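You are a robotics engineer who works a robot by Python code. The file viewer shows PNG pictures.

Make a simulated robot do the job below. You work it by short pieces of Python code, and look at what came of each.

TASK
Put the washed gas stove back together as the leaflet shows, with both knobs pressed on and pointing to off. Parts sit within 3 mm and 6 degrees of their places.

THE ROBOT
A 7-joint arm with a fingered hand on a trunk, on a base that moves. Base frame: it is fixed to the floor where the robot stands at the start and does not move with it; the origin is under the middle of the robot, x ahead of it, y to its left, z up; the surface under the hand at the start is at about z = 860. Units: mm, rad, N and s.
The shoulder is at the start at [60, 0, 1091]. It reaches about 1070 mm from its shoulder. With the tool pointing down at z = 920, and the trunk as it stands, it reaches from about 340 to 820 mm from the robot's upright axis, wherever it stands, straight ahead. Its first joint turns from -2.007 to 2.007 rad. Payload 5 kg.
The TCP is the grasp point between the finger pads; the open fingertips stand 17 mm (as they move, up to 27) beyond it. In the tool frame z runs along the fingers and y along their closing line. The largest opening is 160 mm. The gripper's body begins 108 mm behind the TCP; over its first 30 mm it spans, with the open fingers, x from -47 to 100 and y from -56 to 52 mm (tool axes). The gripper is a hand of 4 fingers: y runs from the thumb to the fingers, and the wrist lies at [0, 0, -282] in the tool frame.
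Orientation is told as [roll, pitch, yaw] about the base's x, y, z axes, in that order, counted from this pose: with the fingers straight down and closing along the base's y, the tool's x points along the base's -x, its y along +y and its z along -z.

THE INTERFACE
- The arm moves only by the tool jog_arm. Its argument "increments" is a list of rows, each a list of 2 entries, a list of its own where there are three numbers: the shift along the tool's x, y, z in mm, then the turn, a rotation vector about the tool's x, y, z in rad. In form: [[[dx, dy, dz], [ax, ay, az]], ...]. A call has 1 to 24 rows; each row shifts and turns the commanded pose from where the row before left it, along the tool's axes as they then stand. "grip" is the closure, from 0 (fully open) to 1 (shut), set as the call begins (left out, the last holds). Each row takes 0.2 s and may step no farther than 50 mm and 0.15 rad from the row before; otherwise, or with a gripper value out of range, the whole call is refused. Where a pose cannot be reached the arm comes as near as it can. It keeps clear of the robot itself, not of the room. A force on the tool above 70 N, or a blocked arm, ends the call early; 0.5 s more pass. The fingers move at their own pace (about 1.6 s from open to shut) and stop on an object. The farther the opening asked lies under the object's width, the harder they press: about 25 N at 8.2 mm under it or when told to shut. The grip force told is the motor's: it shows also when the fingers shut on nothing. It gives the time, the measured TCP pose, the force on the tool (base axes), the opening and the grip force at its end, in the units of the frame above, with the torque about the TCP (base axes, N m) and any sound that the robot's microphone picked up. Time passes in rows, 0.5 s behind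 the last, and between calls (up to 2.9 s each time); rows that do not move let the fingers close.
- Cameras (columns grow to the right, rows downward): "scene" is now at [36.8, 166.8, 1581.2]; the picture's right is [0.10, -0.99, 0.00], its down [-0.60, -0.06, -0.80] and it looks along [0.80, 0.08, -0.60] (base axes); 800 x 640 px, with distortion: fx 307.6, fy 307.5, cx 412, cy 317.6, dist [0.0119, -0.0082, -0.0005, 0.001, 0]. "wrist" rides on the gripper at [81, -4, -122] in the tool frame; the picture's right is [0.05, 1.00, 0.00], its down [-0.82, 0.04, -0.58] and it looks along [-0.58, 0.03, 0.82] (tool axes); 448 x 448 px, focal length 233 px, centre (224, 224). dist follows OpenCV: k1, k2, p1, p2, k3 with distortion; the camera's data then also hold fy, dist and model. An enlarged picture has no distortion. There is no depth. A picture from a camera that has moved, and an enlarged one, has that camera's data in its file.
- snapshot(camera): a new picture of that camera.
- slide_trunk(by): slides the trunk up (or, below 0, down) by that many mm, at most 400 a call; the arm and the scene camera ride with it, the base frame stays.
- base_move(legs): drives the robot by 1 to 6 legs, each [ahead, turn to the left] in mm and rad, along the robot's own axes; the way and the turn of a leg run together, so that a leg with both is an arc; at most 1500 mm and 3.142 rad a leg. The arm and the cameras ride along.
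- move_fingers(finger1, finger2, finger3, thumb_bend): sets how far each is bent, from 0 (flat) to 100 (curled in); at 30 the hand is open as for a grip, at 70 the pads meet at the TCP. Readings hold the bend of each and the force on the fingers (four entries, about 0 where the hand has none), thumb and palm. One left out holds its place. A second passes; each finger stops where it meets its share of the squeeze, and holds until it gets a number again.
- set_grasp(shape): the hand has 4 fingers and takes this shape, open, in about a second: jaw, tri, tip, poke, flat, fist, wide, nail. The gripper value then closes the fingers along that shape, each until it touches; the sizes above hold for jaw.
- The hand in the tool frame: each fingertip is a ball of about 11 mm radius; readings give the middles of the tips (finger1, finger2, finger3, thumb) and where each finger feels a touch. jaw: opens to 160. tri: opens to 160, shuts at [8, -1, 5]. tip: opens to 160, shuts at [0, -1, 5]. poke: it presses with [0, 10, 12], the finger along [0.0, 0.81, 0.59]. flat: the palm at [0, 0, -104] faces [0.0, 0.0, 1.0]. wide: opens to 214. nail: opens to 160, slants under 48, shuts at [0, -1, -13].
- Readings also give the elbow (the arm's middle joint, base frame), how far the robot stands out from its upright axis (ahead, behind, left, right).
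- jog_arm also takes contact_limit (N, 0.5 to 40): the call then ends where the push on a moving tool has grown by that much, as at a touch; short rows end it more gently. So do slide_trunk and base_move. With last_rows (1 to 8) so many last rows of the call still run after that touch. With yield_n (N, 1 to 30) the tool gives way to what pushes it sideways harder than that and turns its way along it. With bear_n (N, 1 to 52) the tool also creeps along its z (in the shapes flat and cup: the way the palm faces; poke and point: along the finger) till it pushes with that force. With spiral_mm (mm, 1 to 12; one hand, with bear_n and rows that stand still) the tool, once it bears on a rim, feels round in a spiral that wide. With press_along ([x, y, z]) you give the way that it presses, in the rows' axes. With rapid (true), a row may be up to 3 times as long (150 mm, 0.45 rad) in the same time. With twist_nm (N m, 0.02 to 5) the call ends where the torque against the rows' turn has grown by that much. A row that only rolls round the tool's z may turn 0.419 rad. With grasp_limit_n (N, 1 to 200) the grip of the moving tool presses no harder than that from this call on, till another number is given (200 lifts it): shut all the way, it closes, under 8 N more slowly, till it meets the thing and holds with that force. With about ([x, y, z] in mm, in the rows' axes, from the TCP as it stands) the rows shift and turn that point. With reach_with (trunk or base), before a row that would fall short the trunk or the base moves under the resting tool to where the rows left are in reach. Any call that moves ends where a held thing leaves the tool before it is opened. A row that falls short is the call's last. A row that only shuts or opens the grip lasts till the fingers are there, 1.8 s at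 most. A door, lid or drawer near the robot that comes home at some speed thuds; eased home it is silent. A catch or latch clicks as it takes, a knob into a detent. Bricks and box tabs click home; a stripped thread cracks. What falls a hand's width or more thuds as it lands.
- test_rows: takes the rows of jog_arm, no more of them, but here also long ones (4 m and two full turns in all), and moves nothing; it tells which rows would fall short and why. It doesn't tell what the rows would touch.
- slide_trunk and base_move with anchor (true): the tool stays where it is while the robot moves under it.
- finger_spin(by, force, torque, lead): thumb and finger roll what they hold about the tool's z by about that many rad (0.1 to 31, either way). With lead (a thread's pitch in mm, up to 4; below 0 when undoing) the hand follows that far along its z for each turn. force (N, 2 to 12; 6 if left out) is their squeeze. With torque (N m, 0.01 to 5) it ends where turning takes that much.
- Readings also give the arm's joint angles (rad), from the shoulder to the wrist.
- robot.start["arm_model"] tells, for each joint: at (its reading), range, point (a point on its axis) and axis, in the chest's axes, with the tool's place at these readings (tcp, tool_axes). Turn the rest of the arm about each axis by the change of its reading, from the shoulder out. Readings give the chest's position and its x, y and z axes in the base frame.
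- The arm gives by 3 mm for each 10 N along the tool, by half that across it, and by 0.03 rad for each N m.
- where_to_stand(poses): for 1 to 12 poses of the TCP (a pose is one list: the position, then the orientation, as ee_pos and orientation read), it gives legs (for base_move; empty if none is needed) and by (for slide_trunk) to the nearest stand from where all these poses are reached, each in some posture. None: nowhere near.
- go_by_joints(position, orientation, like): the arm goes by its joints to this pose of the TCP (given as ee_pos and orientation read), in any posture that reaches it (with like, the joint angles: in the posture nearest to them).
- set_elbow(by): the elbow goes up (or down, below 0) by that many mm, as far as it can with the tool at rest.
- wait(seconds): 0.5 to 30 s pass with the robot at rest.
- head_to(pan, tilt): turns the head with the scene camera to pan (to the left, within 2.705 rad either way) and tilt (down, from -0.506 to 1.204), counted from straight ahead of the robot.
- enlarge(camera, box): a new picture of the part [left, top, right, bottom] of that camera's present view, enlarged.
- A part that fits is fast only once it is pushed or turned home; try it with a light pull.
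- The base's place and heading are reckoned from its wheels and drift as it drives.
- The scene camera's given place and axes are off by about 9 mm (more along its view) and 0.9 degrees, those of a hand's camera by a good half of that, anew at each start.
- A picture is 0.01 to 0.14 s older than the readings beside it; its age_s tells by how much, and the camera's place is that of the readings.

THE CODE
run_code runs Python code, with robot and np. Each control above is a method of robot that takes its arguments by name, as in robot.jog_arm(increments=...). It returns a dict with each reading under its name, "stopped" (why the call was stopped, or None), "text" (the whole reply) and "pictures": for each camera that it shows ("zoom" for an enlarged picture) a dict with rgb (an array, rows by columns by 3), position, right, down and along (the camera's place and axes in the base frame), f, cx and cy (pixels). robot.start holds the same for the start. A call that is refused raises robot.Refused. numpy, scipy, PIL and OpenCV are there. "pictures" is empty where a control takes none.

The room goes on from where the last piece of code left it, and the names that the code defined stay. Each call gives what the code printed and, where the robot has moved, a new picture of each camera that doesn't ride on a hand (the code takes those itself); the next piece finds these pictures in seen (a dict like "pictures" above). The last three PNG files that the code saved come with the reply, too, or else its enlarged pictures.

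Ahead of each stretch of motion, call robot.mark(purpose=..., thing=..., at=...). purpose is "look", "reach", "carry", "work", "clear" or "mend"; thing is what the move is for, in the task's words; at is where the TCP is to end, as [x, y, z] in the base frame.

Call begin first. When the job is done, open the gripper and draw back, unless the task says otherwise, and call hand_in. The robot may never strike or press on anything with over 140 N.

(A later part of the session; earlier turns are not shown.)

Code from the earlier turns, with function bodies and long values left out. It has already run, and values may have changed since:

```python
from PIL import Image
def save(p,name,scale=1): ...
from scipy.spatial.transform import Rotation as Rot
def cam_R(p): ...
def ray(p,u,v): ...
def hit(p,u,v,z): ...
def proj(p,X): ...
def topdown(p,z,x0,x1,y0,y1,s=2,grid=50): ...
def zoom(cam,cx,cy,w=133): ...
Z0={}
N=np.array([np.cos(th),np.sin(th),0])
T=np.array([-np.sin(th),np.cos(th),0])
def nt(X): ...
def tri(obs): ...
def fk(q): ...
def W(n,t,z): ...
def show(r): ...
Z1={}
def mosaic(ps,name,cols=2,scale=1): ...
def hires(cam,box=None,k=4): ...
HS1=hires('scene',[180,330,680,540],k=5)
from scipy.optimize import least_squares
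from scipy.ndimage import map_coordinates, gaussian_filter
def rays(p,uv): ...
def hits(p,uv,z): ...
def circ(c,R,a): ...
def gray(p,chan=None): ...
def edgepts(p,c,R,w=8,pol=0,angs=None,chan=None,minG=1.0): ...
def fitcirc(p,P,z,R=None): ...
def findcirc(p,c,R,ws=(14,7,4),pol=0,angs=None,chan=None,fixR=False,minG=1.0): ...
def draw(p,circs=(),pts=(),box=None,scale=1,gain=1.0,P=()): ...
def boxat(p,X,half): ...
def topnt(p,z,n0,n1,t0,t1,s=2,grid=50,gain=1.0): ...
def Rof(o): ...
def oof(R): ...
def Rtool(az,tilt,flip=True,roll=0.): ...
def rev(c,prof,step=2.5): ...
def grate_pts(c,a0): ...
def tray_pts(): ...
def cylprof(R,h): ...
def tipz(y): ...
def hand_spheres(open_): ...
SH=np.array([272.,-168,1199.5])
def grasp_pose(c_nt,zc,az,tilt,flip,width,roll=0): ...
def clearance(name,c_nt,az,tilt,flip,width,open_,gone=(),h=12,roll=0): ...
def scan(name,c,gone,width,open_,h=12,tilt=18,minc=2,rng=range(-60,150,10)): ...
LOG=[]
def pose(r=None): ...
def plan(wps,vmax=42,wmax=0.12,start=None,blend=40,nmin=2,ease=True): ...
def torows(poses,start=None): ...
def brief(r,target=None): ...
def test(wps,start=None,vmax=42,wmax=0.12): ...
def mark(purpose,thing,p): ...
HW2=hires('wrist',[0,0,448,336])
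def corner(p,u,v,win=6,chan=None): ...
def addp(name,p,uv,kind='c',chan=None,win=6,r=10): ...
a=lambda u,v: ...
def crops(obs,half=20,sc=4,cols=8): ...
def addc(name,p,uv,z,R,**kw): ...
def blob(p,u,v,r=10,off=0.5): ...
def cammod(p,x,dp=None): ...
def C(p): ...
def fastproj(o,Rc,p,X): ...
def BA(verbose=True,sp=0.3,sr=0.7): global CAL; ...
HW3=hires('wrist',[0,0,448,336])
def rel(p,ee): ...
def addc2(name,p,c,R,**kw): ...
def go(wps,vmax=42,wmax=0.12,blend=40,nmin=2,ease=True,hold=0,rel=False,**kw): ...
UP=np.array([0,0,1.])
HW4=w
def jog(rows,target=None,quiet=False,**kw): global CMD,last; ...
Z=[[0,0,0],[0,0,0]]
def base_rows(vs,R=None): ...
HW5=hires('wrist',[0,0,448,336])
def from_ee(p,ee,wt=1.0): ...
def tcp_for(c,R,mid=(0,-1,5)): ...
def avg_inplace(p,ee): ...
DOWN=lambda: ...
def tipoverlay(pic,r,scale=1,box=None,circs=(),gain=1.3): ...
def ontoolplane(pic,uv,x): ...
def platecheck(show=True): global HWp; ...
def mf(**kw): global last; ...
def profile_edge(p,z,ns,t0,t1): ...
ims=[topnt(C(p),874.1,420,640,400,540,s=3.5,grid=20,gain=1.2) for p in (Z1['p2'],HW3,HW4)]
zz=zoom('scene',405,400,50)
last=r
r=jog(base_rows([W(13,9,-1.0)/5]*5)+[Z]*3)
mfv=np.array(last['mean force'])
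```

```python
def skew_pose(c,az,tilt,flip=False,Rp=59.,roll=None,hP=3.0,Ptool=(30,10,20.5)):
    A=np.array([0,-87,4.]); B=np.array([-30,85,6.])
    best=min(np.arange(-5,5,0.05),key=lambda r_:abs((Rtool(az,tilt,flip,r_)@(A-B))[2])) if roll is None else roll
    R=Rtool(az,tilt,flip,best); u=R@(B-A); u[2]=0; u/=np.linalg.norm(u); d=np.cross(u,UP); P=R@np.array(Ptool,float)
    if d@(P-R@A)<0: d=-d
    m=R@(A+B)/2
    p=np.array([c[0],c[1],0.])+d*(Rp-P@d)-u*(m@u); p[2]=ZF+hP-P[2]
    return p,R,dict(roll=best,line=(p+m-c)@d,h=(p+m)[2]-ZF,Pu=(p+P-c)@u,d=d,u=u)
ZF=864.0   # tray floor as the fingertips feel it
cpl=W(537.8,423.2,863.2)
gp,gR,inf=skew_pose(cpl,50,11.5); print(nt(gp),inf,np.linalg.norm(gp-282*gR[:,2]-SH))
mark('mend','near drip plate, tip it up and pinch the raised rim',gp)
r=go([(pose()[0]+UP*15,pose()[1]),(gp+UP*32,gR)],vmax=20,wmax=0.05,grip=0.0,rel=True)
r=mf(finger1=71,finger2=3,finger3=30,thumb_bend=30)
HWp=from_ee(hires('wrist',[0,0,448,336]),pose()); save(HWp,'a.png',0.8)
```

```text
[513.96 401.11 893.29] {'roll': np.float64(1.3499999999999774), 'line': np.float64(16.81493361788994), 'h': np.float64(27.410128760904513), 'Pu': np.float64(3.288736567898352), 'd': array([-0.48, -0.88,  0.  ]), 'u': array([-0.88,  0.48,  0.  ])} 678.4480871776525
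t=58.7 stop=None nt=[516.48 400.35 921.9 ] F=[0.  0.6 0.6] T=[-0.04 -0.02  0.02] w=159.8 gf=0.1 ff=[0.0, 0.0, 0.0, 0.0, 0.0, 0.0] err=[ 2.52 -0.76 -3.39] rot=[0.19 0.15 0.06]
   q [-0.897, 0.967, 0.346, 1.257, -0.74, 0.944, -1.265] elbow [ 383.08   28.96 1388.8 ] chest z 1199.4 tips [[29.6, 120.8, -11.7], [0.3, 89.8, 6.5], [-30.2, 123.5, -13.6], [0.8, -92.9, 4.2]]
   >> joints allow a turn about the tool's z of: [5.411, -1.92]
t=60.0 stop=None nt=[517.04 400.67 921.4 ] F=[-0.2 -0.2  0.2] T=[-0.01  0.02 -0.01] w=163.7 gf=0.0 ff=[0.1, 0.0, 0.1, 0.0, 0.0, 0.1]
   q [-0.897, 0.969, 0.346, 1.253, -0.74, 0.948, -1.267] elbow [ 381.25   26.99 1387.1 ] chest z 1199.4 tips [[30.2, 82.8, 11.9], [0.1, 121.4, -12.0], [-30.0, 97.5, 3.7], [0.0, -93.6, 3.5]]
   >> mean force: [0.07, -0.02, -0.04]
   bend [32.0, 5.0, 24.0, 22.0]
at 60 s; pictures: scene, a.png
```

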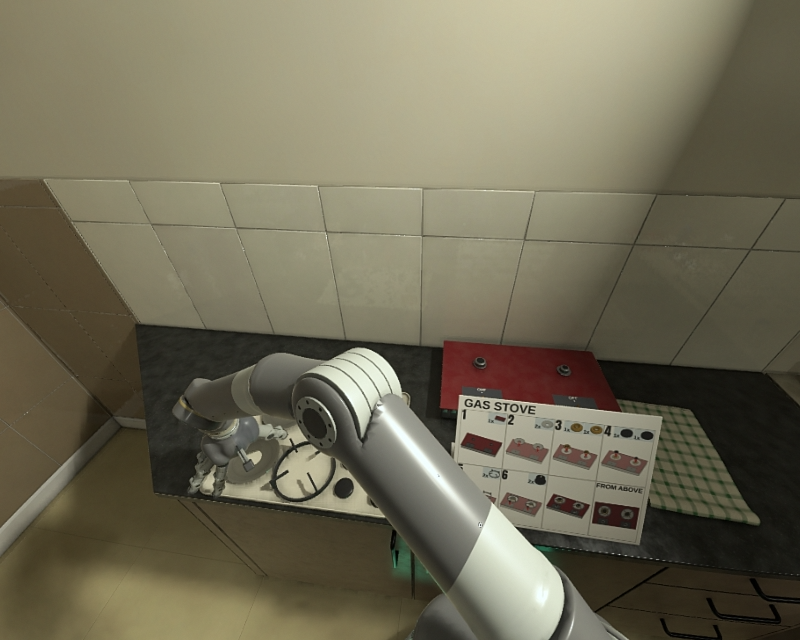

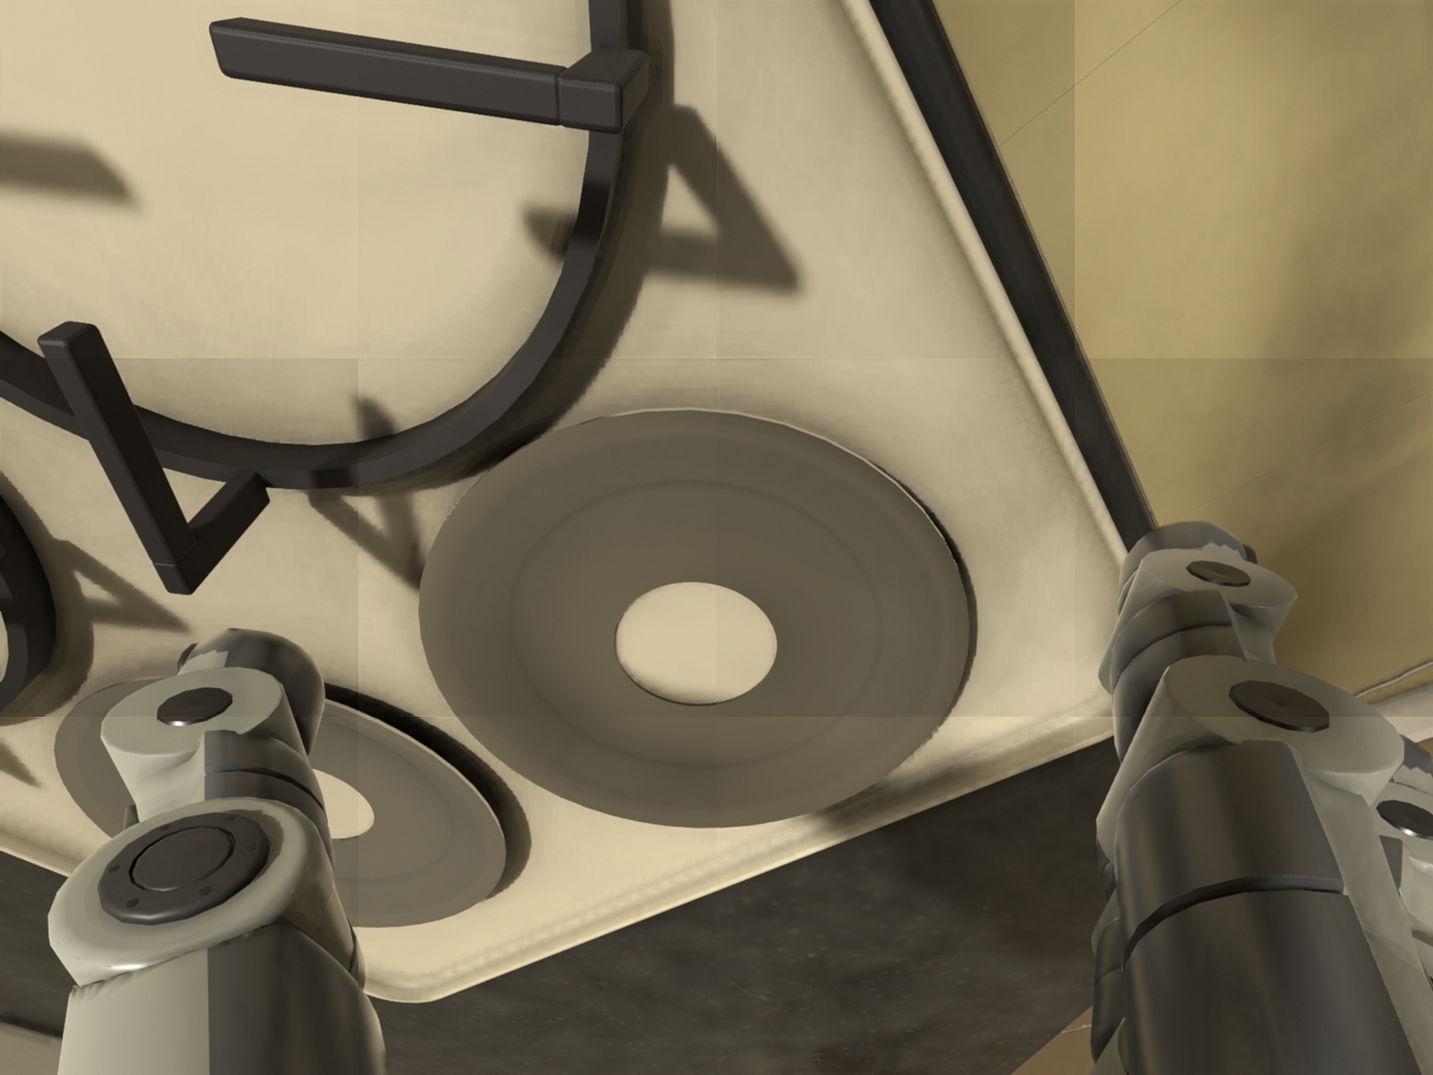

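```python
print(last['text'])
r=robot.wait(seconds=0.5); last=r; brief(r); print(r['bend'])
save(robot.snapshot(camera='wrist')['pictures']['wrist'],'a.png',2)
save(zoom('scene',232,462,110),'b.png')
```

```text
clock: 60.0
ee_pos: [337.2, 560.5, 921.4]
orientation: [-0.02, -0.201, 1.243]
ft_force: [-0.2, -0.2, 0.2]
mean force: [0.07, -0.02, -0.04]
wrist_torque: [-0.01, 0.02, -0.01]
gripper_width: 163.7
grip_force: 0.0
shape: fingers
bend: [32.0, 5.0, 24.0, 22.0]
finger forces: [0.1, 0.0, 0.1, 0.0, 0.0, 0.1]
fingertips: [[30.2, 82.8, 11.9], [0.1, 121.4, -12.0], [-30.0, 97.5, 3.7], [0.0, -93.6, 3.5]]
joint angles: [-0.897, 0.969, 0.346, 1.253, -0.74, 0.948, -1.267]
elbow: [345.7, 163.0, 1387.1]
trunk travel left (down, up): [-808.0, 182.0]
robot x, y, heading: [217.8, -189.4, 0.41]
stands out: [500.0, 302.0, 748.0, 345.0]
chest position: [216.6, -190.3, 1199.4]
chest axes: [[0.9176, 0.3975, -0.0001], [-0.3975, 0.9176, -0.0003], [-0.0001, 0.0003, 1.0]]
head pan, tilt: [0.105, 0.644]
t=60.5 stop=None nt=[517.09 400.54 921.4 ] F=[-0.5  0.3  0. ] T=[0.01 0.   0.04] w=145.0 gf=0.0 ff=[0.1, 0.0, 0.0, 0.0, 0.0, 0.0]
   q [-0.897, 0.969, 0.346, 1.253, -0.74, 0.948, -1.267] elbow [ 381.25   26.99 1387.1 ] chest z 1199.4 tips [[29.9, 64.1, 16.5], [0.7, 123.3, -13.0], [-30.1, 91.1, 6.5], [0.0, -93.6, 3.5]]
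   >> mean force: [0.34, -0.1, -0.11]
[41.0, 3.0, 30.0, 23.0]
at 60 s; pictures: scene, a.png, b.png
```

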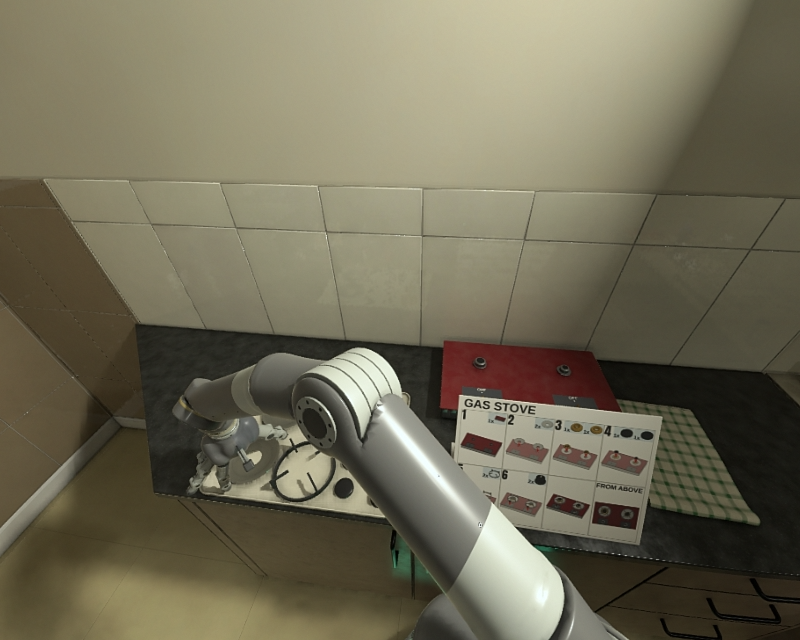

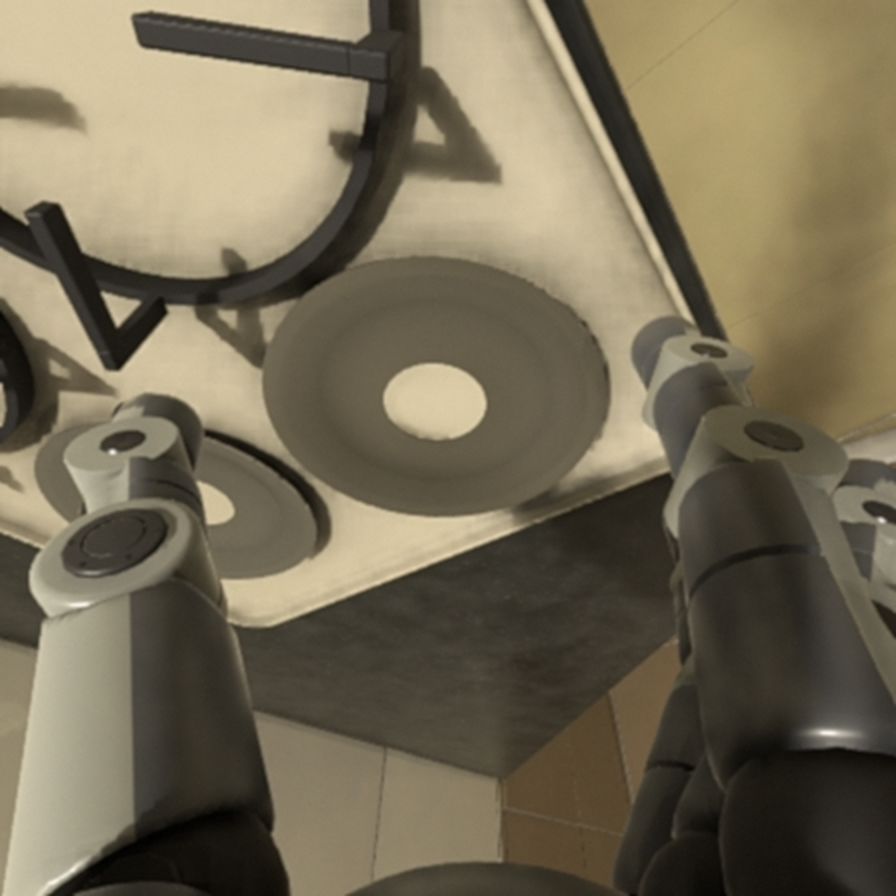

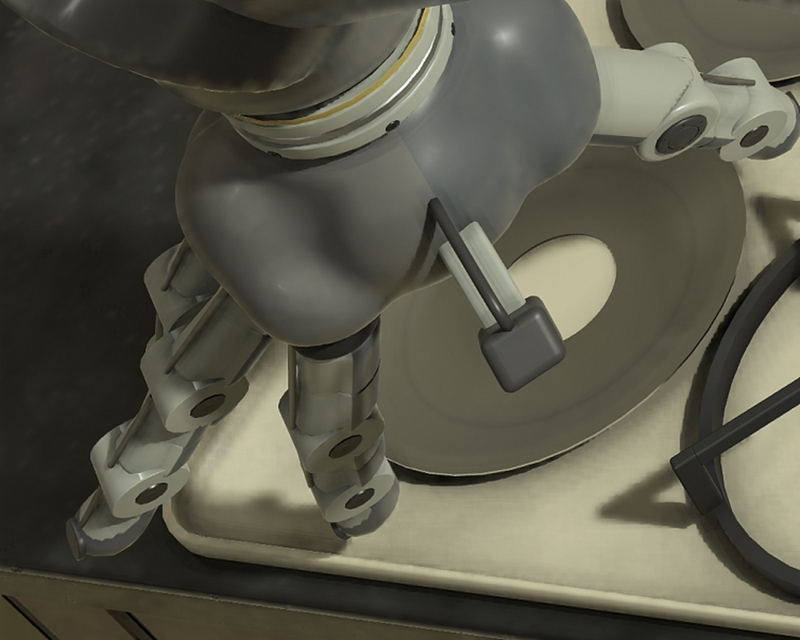

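```python
st=pose(); tgt=gp+UP*20
r=jog(torows([(st[0]+(tgt-st[0])*k/10,gR) for k in range(1,11)],st),(tgt,gR))
print(last['bend'])
HWp=from_ee(hires('wrist',[0,0,448,336]),pose())
f1=findcirc(C(HWp),cpl,22.5,pol=-1,ws=(40,20,8,5)); o=C(HWp)['position']; c=o+(f1['c']-o)*22.53/f1['R']; print(nt(f1['c']),nt(c))
p_,R_=pose(); t1=p_+R_@np.array(last['fingertips'][0]); print('f1',nt(t1),'R',np.linalg.norm((t1-c)[:2]))
Image.fromarray(draw(C(HWp),pts=[t1,[t1[0],t1[1],868]],circs=[(c+UP*0.1,50)],scale=0.8,gain=1.2)).save('a.png')
```

```text
t=63.0 stop=None nt=[513.02 401.37 913.5 ] F=[0.2 0.4 1. ] T=[ 0.   -0.02  0.02] w=107.0 gf=0.1 ff=[0.0, 0.0, 0.1, 0.0, 0.1, 0.1] err=[-0.94  0.26  0.21] rot=[0.08 0.18 0.06]
   q [-0.904, 0.979, 0.342, 1.257, -0.742, 0.932, -1.251] elbow [ 383.48   30.52 1386.4 ] chest z 1199.4 tips [[29.8, 25.1, 14.9], [-0.7, 122.8, -14.1], [-30.1, 91.1, 6.5], [0.0, -93.6, 3.5]]
   >> joints allow a turn about the tool's z of: [5.411, -1.92]
[60.0, 3.0, 30.0, 30.0]
[541.07 421.52 863.2 ] [541.72 422.21 862.2 ]
f1 [477.23 397.28 892.46] R 69.133914266054
at 63 s; pictures: scene, a.png
```

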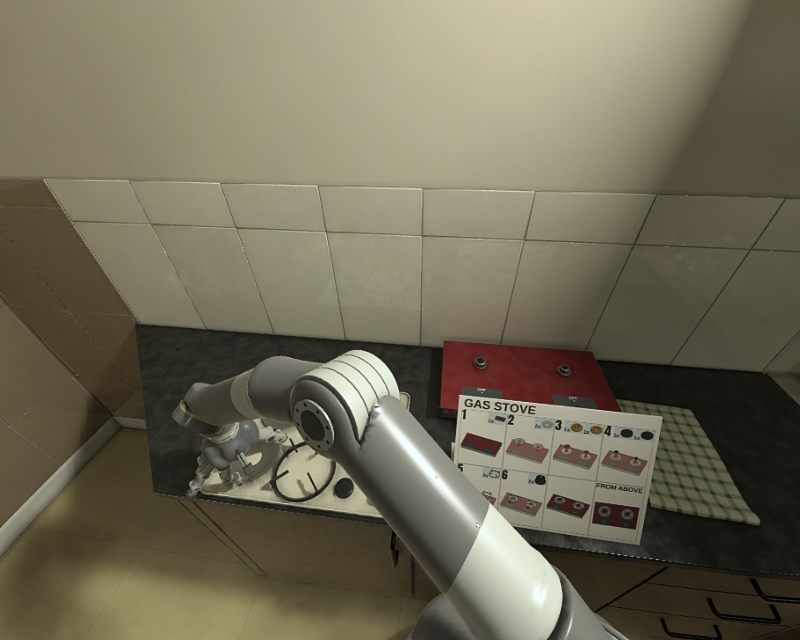

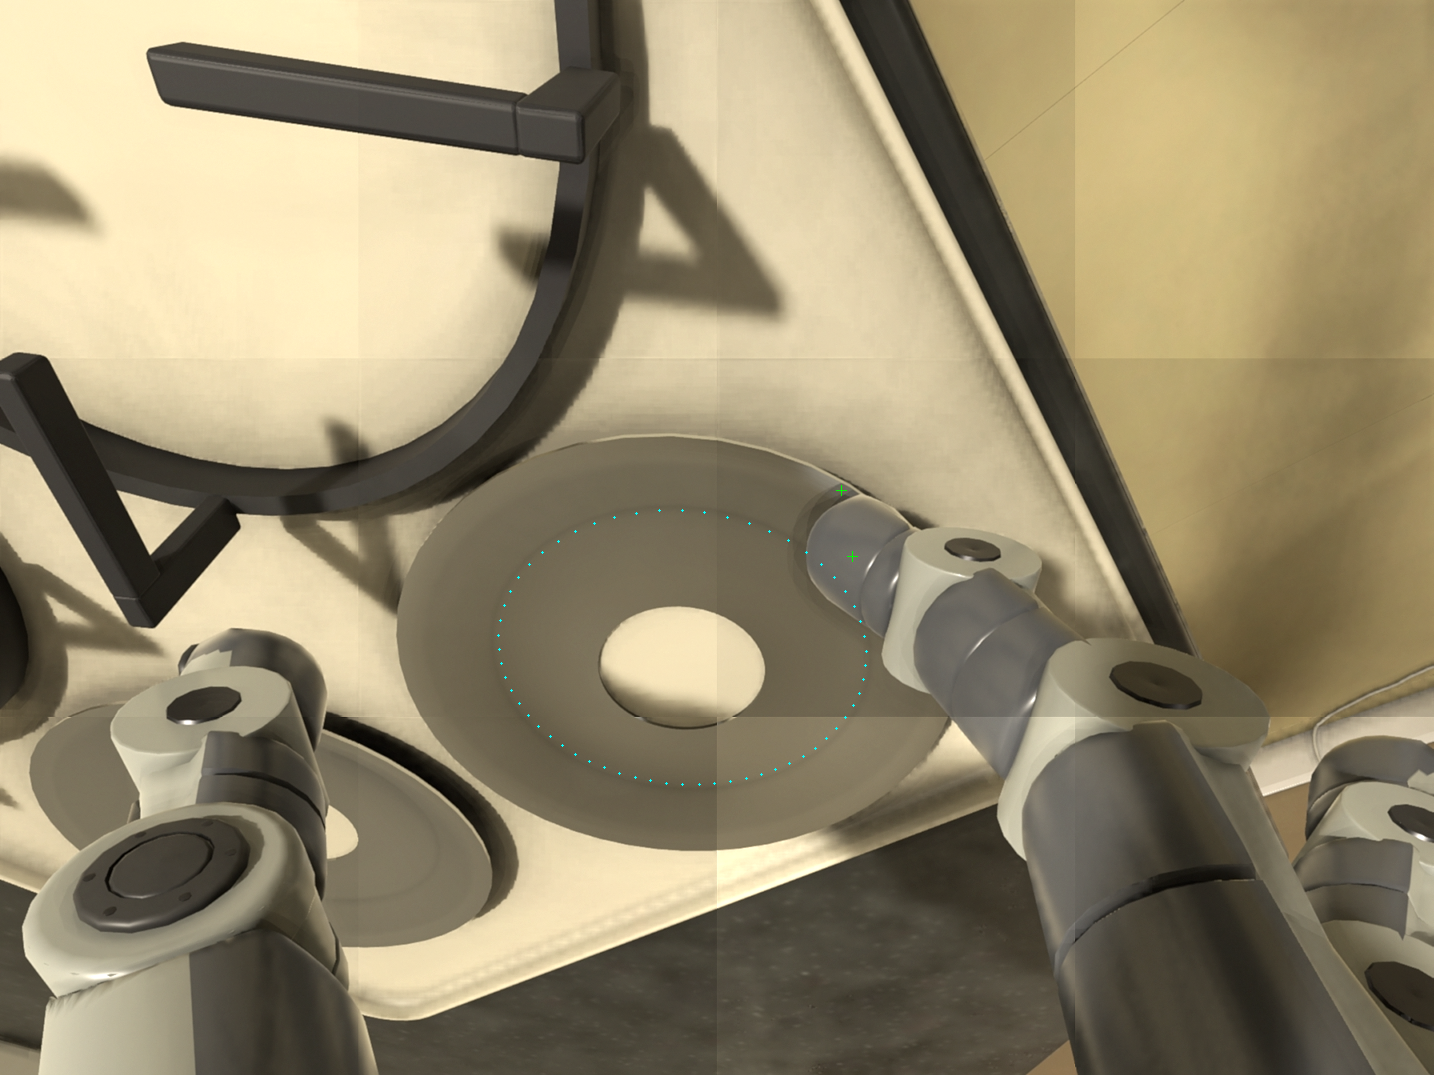

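```python
r=robot.wait(seconds=1.5); last=r; brief(r); print(r['bend'])
save(robot.snapshot(camera='wrist')['pictures']['wrist'],'a.png',2)
```

```text
t=64.5 stop=None nt=[513.02 401.37 913.6 ] F=[ 0.3 -0.1  1.1] T=[ 0.03 -0.01 -0.03] w=93.5 gf=0.1 ff=[0.0, 0.1, 0.0, 0.0, 0.0, 0.0]
   q [-0.904, 0.979, 0.342, 1.257, -0.742, 0.932, -1.251] elbow [ 383.48   30.52 1386.4 ] chest z 1199.4 tips [[30.3, 10.6, 6.3], [-0.7, 122.8, -14.1], [-30.1, 91.1, 6.5], [0.0, -93.6, 3.5]]
   >> mean force: [-0.14, -0.12, 0.06]
[69.0, 3.0, 30.0, 30.0]
at 64 s; pictures: scene, a.png
```

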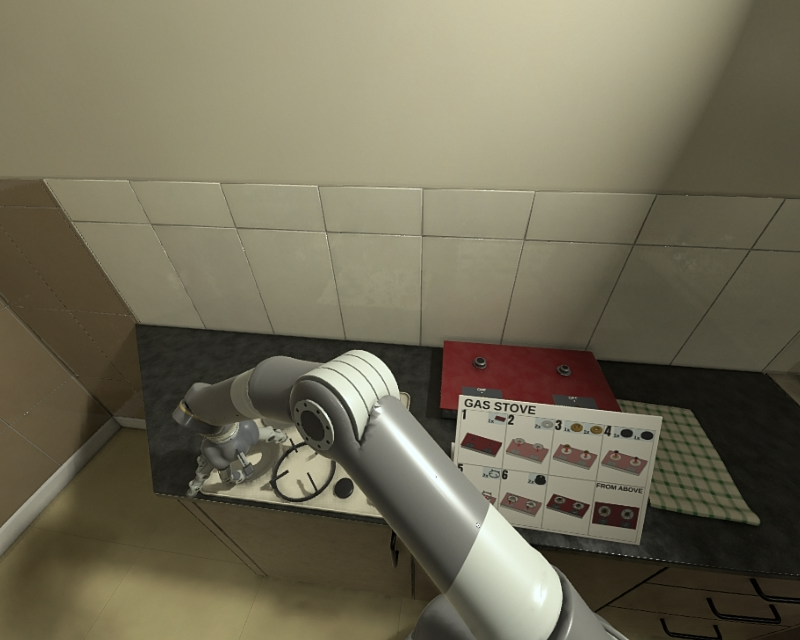

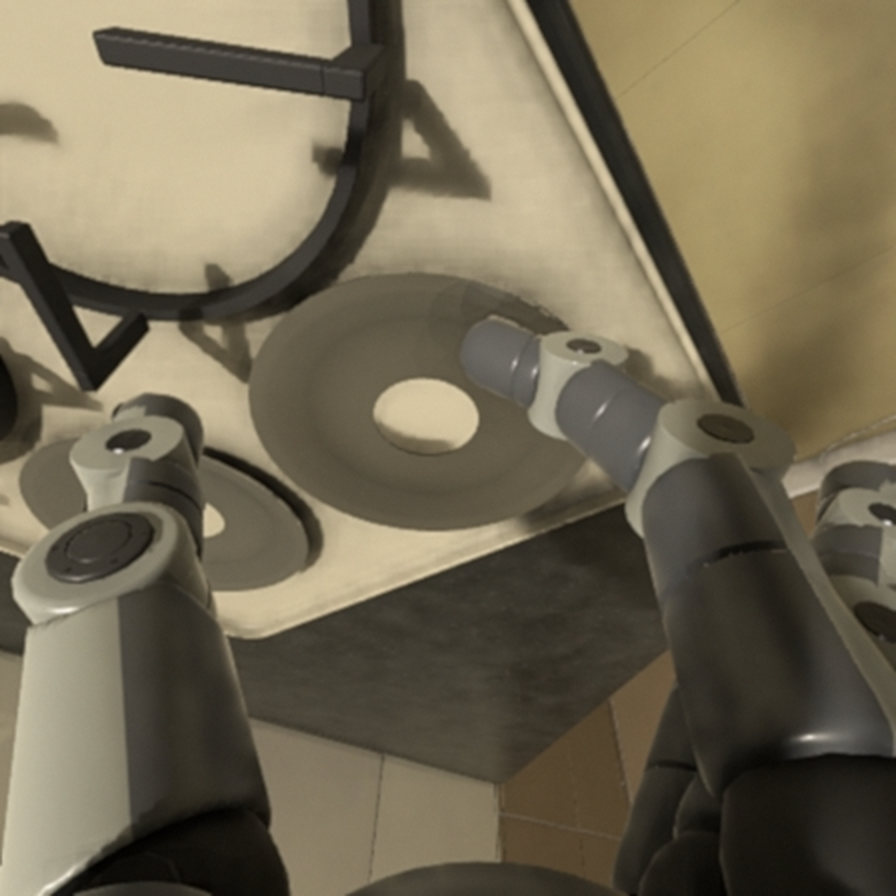

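```python
cpl=W(541.4,421.9,863.2)
gp,gR,inf=skew_pose(cpl,50,11.5,Rp=55.5); print(nt(gp),inf)
mark('work','near drip plate, press its slope to tip it up',gp)
st=pose()
ps=[(gp+UP*h,gR) for h in [16,12,10,9,8,7,6,5,4,3,2,1,0,-1,-2,-3,-4,-5,-6]]
r=jog(torows(ps,st),(gp,gR),contact_limit=12)
HWp=from_ee(hires('wrist',[0,0,448,336]),pose()); save(HWp,'a.png',0.8)
save(zoom('scene',242,455,110),'b.png')
```

```text
[520.24 402.06 893.29] {'roll': np.float64(1.3499999999999774), 'line': np.float64(13.314933617889935), 'h': np.float64(27.410128760904513), 'Pu': np.float64(3.288736567898314), 'd': array([-0.48, -0.88,  0.  ]), 'u': array([-0.88,  0.48,  0.  ])}
t=68.9 stop=None nt=[522.73 401.79 889.6 ] F=[-0.3 -0.5  6.7] T=[-0.2   0.11  0.02] w=91.4 gf=3.6 ff=[6.5, 0.0, 0.0, 0.0, 0.0, 0.1] err=[ 2.48 -0.27 -3.69] rot=[-0.21  0.4   0.2 ]
   q [-0.899, 1.028, 0.337, 1.229, -0.744, 0.909, -1.255] elbow [ 386.76   35.68 1364.5 ] chest z 1199.5 tips [[29.5, 9.9, 4.3], [-0.7, 122.8, -14.1], [-30.1, 91.1, 6.5], [0.0, -93.6, 3.5]]
   >> touch: [[36.6, 5.6, 16.1], -, -, -]
   >> joints allow a turn about the tool's z of: [5.236, -1.92]
at 69 s; pictures: scene, a.png, b.png
```

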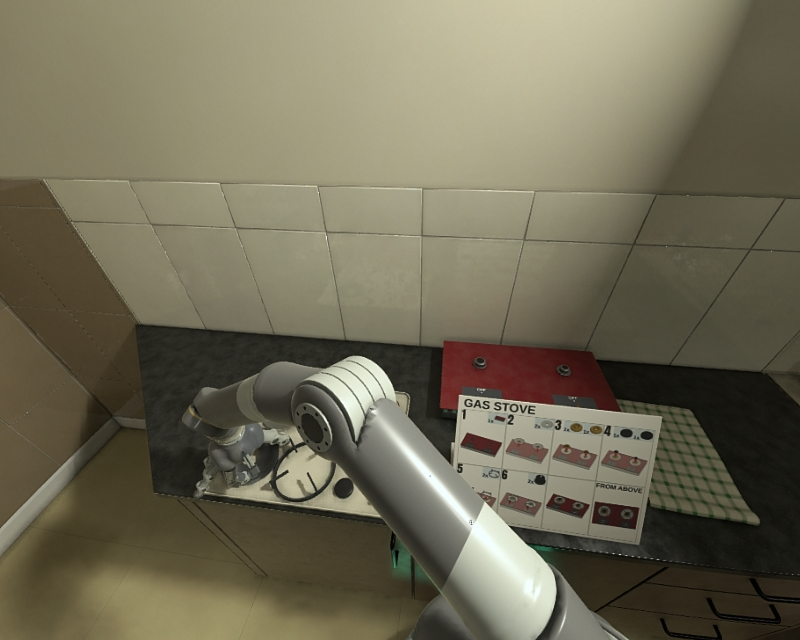

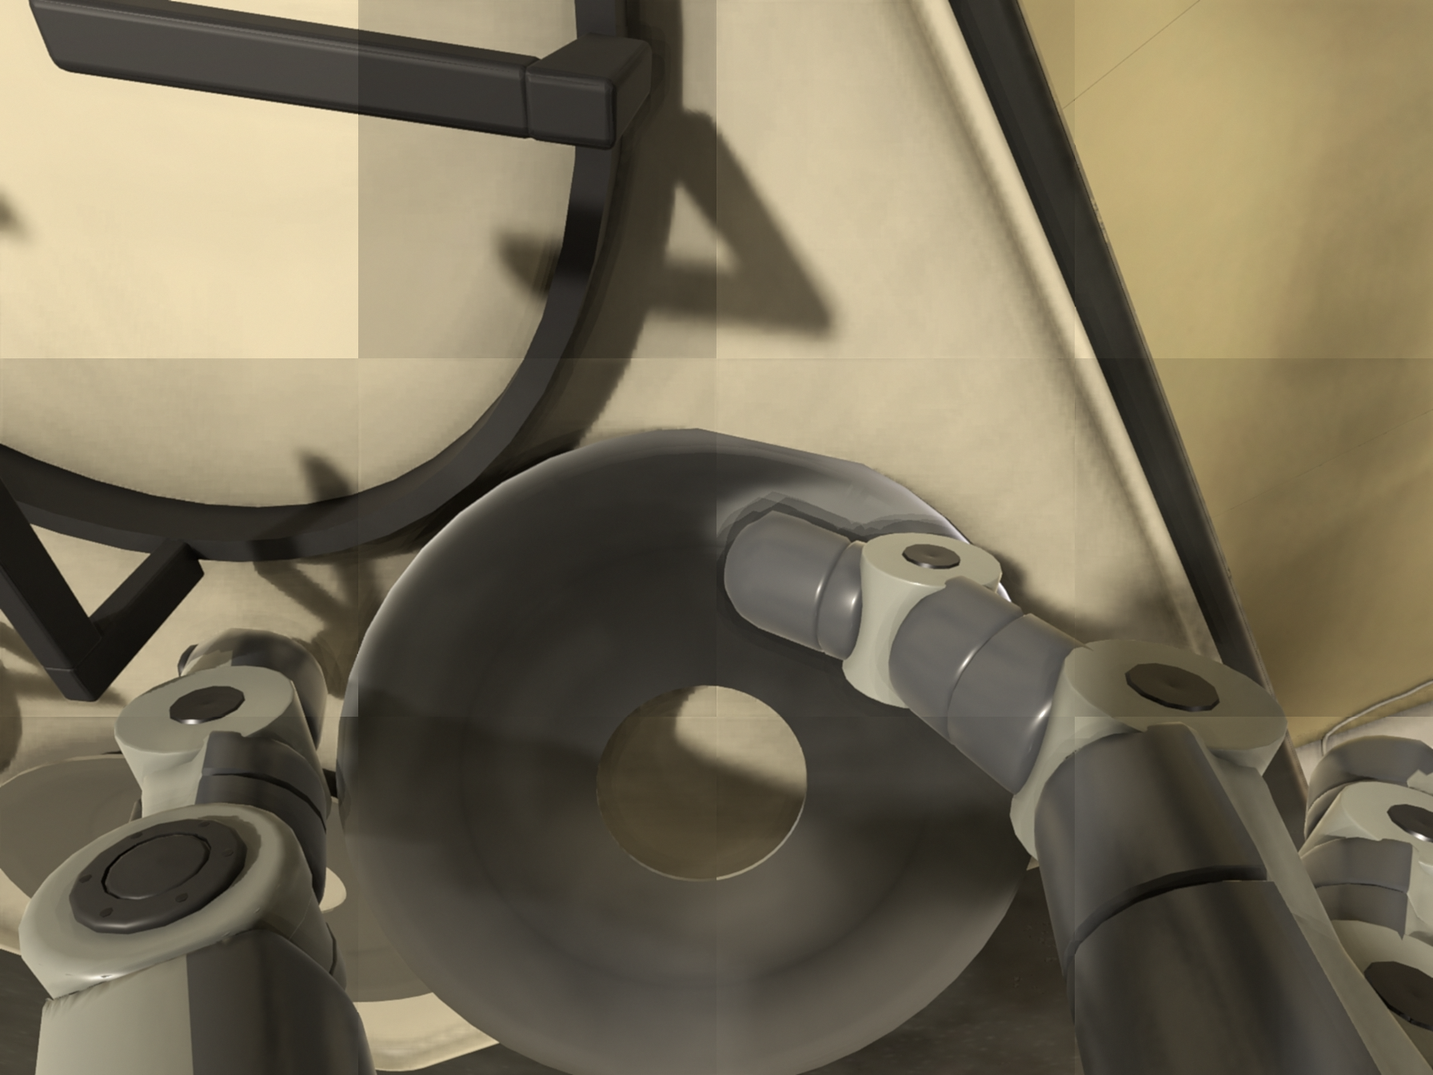

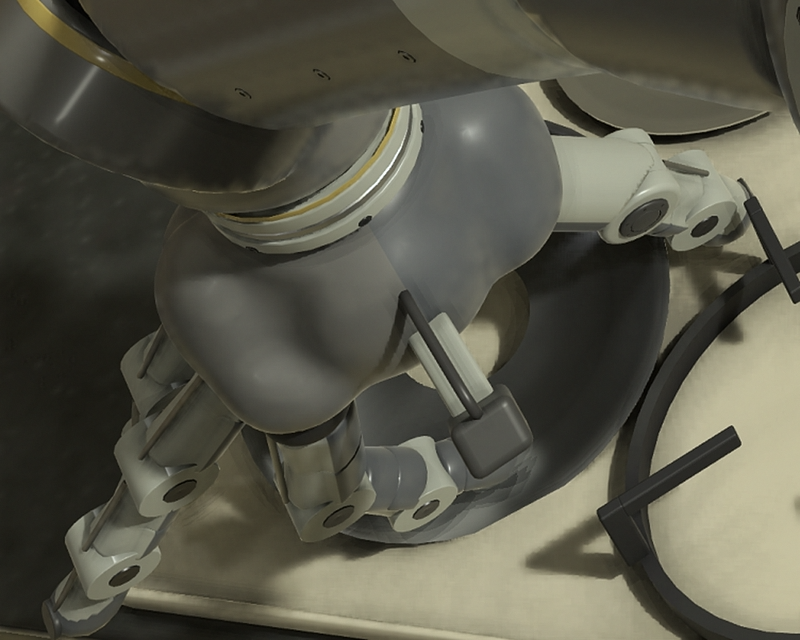

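```python
def axframe(tx,ty): return Rot.from_rotvec([tx,ty,0]).as_matrix()
def ring(c,M,R,h,a): return c+(np.stack([R*np.cos(a),R*np.sin(a),np.full(len(a),h)],1))@M.T
def edge3(q,c,M,R,h,w,pol=0,angs=None,minG=0.6,chan=None):
    a=np.radians(np.arange(0,360,4.) if angs is None else np.array(angs,float))
    uv=proj(q,ring(c,M,R,h,a)); tg=proj(q,ring(c,M,R,h,a+.01))-proj(q,ring(c,M,R,h,a-.01)); nr=np.stack([tg[:,1],-tg[:,0]],1); nr/=np.linalg.norm(nr,axis=1)[:,None]
    nr*=np.sign(((proj(q,ring(c,M,R+1,h,a))-uv)*nr).sum(1))[:,None]; s=np.arange(-w,w+.01,0.25); g=gray(q,chan); P=[]
    for u_,n_ in zip(uv,nr):
        pts=u_+s[:,None]*n_
        if pts.min()<2 or pts[:,0].max()>g.shape[1]-2 or pts[:,1].max()>g.shape[0]-2: continue
        t_=np.array([-n_[1],n_[0]])
        pr=np.mean([map_coordinates(g,[pts[:,1]+k*t_[1]-.5,pts[:,0]+k*t_[0]-.5],order=1) for k in (-1.5,0,1.5)],0)
        gr=np.gradient(gaussian_filter(pr,2),0.25); sc=np.abs(gr) if pol==0 else gr*pol; k=np.argmax(sc)
        if 1<k<len(s)-2 and sc[k]>minG: P.append(pts[k])
    return np.array(P).reshape(-1,2)
def ringres(q,c,M,R,h,P):
    d=rays(q,P); o=np.array(q['position']); n_=M[:,2]; cc=c+h*n_; s=((cc-o)@n_)/(d@n_); X=o+d*s[:,None]
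    return np.linalg.norm(X-cc,axis=1)-R
def fit3(items,c,tilt,fs=0.3,prior=None):
    """items: (q,R,h,P)"""
    def f(v):
        r_=[ringres(q,v[:3],axframe(*v[3:]),R,h,P) for q,R,h,P in items if len(P)]
        if prior: r_.append(prior(v))
        return np.concatenate(r_)
    r=least_squares(f,np.r_[c,tilt],loss='soft_l1',f_scale=fs,x_scale=[1,1,1,.02,.02]); r=least_squares(f,r.x,loss='cauchy',f_scale=fs,x_scale=[1,1,1,.02,.02])
    return r.x[:3],r.x[3:],r.fun
def auto3(qs,rings,c,tilt,ws=(12,6,4),prior=None):
    for w in ws:
        M=axframe(*tilt); items=[(q,R,h,edge3(q,c,M,R,h,w,pol)) for q in qs for R,h,pol in rings]
        c,tilt,res=fit3(items,c,tilt,prior=prior)
    return c,tilt,res,items
def draw3(q,c,tilt,rings,**kw):
    M=axframe(*tilt); a_=np.radians(np.arange(0,360,5.))
    return draw(q,P=[proj(q,ring(c,M,R,h,a_)) for R,h,*_ in rings],**kw)
PLATE=[(22.5,0,0),(72.1,10.9,0)]
q=C(HWp); A=lambda L: np.array(L,float)/0.8
items=[(q,22.5,0,A([(597,780),(700,685),(806,780),(702,880),(630,712),(778,715),(775,850)])),(q,72.1,10.9,A([(338,770),(420,550),(580,447),(680,429),(930,505),(1025,880),(900,1035),(500,1040),(372,920)]))]
d=inf['d']; t0=np.cross(UP,d)[:2]*0.45
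c,tilt,res=fit3(items,cpl+d*5+UP*21,t0,fs=2); print(res.round(1))
c,tilt,res,items=auto3([q],PLATE,c,tilt,ws=(8,4)); M=axframe(*tilt)
print('hole',nt(c),'tilt deg',np.degrees(np.linalg.norm(tilt)),'normal',nt(M[:,2]),np.median(np.abs(res)))
p_,R_=pose(); rc=c+10.9*M[:,2]; print('rim centre in tool',R_.T@(rc-p_),'normal in tool',R_.T@M[:,2])
for nm,t in (('f3',[-30,80,6]),('thumb',[0,-83,4])):
    X=M.T@(p_+R_@np.array(t)-rc); print(nm,'in plate frame: R',np.hypot(X[0],X[1]).round(1),'above rim',X[2].round(1),'ang',np.degrees(np.arctan2(X[1],X[0])).round(1),'height over floor',((p_+R_@np.array(t))[2]-ZF).round(1))
Image.fromarray(draw3(q,c,tilt,PLATE,scale=0.8,gain=1.3,pts=[p_+R_@np.array(t) for t in last['fingertips']])).save('a.png')
```

```text
[ 0.2  0.2  0.3  0.2  0.2  0.2  0.1 -0.2  0.1 -0.1 -0.3  0.1 -0.6  0.5 -1.   1. ]
hole [537.32 417.42 888.08] tilt deg 29.2044508522705 normal [-0.37 -0.32  0.87] 0.1516005266369831
rim centre in tool [-17.35  -0.4   -4.72] normal in tool [ 0.3   0.06 -0.95]
f3 in plate frame: R 81.6 above rim -9.0 ang 154.3 height over floor 24.1
thumb in plate frame: R 84.5 above rim -8.1 ang -32.6 height over floor 23.1
at 69 s; pictures: a.png
```

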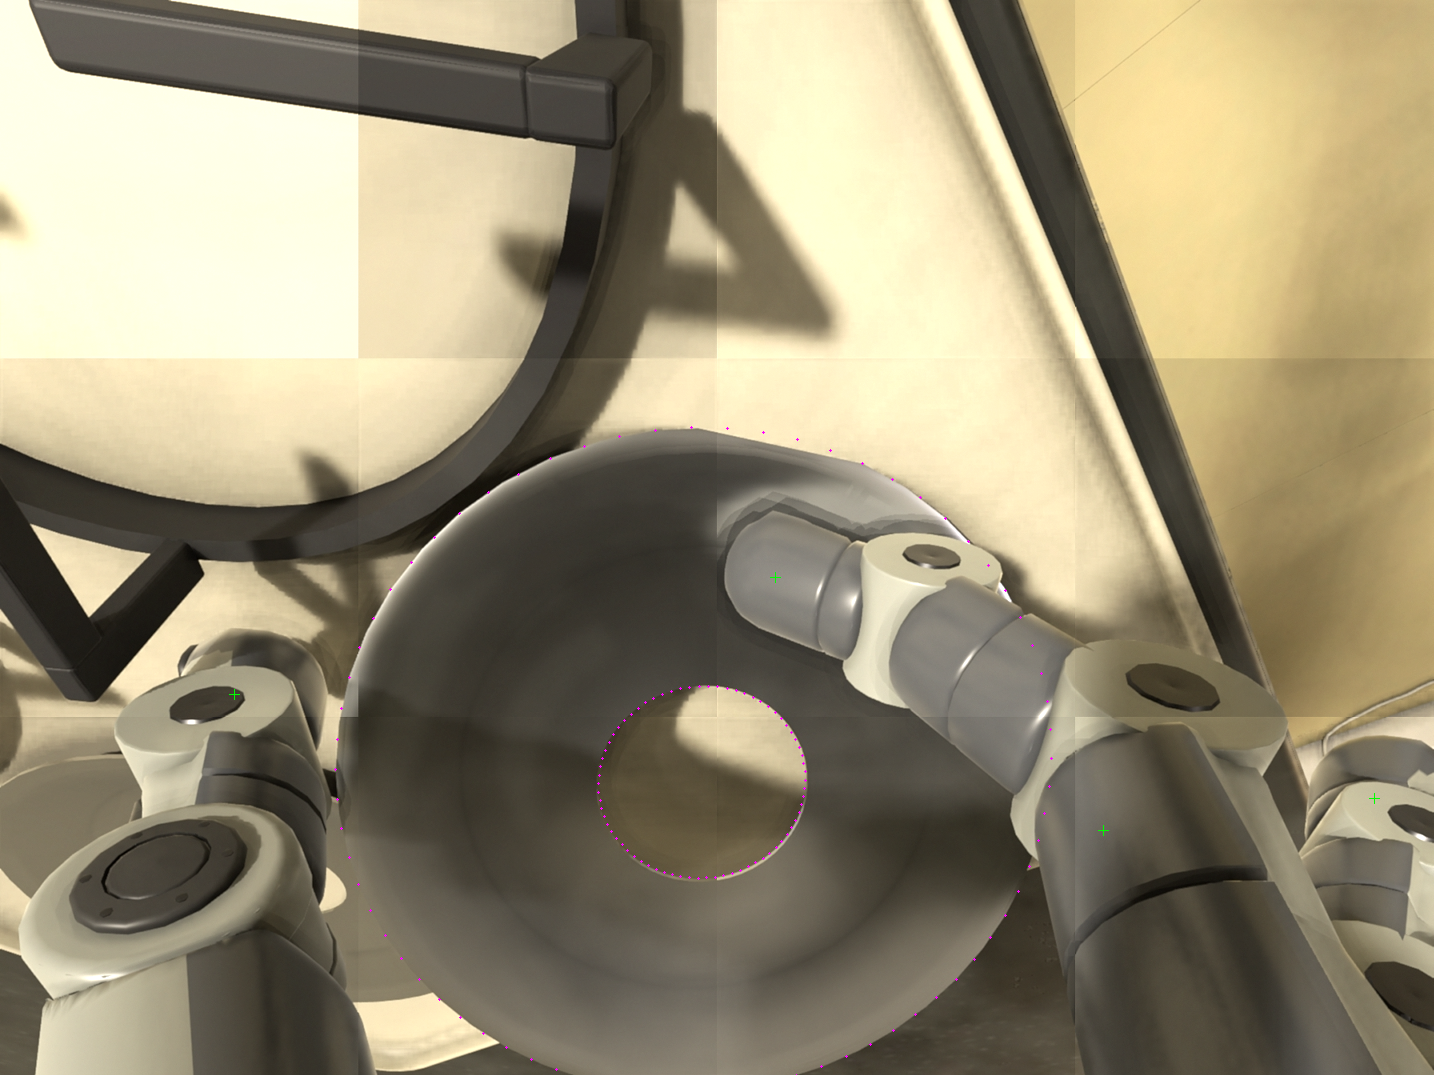

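```python
p_,R_=pose(); piv=p_+R_@np.array([36.6,5.6,16.1]); u=inf['u']
sg=1 if (Rot.from_rotvec(u*0.05).apply(p_+R_@[-15,0,5]-piv)-(p_+R_@[-15,0,5]-piv))[2]>0 else -1
ps=[]
for k in (0.25,0.6,1.0):
    Q=Rot.from_rotvec(u*sg*np.radians(5)*k).as_matrix(); ps.append((piv+Q@(p_-piv),Q@R_))
mark('reach','near drip plate, pinch the raised rim',ps[-1][0])
r=jog(torows(ps,(p_,R_)),ps[-1],grasp_limit_n=30)
r=mf(finger3=55,thumb_bend=55)
r=robot.wait(seconds=0.6); last=r; brief(r); print(r['bend'])
def platefit(c,tilt,ws=(16,8,4),box=[0,0,448,448],show=True,rings=None):
    global HWp
    rings=rings or PLATE
    HWp=from_ee(hires('wrist',box),pose()); q=C(HWp)
    c,tilt,res,items=auto3([q],rings,c,tilt,ws=ws); M=axframe(*tilt); p_,R_=pose(); rc=c+10.9*M[:,2]
    print('hole',nt(c),'tilt deg',np.degrees(np.linalg.norm(tilt)).round(1),'normal',nt(M[:,2]),'res',np.median(np.abs(res)).round(2))
    print('rim centre in tool',R_.T@(rc-p_),'normal in tool',(R_.T@M[:,2]).round(3).tolist())
    if show: Image.fromarray(draw3(q,c,tilt,rings,scale=0.7,gain=1.3)).save('a.png')
    return c,tilt
c,tilt=platefit(c,tilt)
```

```text
t=70.0 stop=None nt=[520.06 399.07 891.  ] F=[ 1.2 -0.4  5.1] T=[-0.14  0.1   0.03] w=92.4 gf=2.4 ff=[4.7, 0.1, 0.1, 0.0, 0.0, 0.0] err=[-1.03 -1.35 -1.41] rot=[-0.39 -0.1  -0.22]
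   q [-0.929, 0.972, 0.291, 1.339, -0.77, 0.768, -1.115] elbow [ 374.9    31.91 1387.4 ] chest z 1199.4 tips [[29.7, 10.3, 3.3], [-0.7, 122.8, -14.1], [-30.1, 91.1, 6.5], [0.0, -93.6, 3.5]]
   >> touch: [[37.3, 7.3, 15.5], -, -, -]
   >> joints allow a turn about the tool's z of: [5.236, -2.094]
t=71.3 stop=None nt=[521.48 398.84 891.8 ] F=[ 3.1 -0.7  6. ] T=[-0.11 -0.08  0.07] w=80.2 gf=15.3 ff=[4.2, 0.1, 11.8, 0.0, 13.8, 0.0]
   q [-0.93, 0.972, 0.288, 1.34, -0.773, 0.766, -1.112] elbow [ 374.9    31.91 1387.4 ] chest z 1199.4 tips [[30.2, 10.3, 2.9], [-0.7, 122.8, -14.1], [-30.2, 74.8, 10.3], [0.9, -80.1, 7.9]]
   >> mean force: [-0.26, 0.7, 5.05]
   >> touch: [[36.5, 7.2, 14.4], -, [-28.8, 67.9, -0.6], [-1.5, -68.6, 1.3]]
   bend [71.0, 3.0, 37.0, 34.0]
t=71.9 stop=None nt=[519.84 399.05 893.1 ] F=[ 0.9 -0.8  6.5] T=[-0.17  0.02 -0.05] w=75.7 gf=11.6 ff=[5.2, 0.1, 8.5, 0.1, 10.5, 0.0]
   q [-0.932, 0.972, 0.288, 1.339, -0.773, 0.77, -1.114] elbow [ 376.43   34.75 1388.5 ] chest z 1199.4 tips [[29.0, 4.0, 4.2], [-0.7, 122.8, -14.1], [-30.7, 73.5, 11.0], [-0.7, -81.9, 7.5]]
   >> mean force: [2.16, -0.91, 5.98]
   >> touch: [[36.9, 0.2, 16.4], -, [-29.2, 65.9, -0.5], [-1.5, -70.7, 0.3]]
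[72.0, 3.0, 38.0, 35.0]
hole [536.38 417.22 888.72] tilt deg 28.8 normal [-0.36 -0.32  0.88] res 0.11
rim centre in tool [-20.04  -0.38   0.33] normal in tool [0.218, 0.03, -0.976]
at 72 s; pictures: scene, a.png
```

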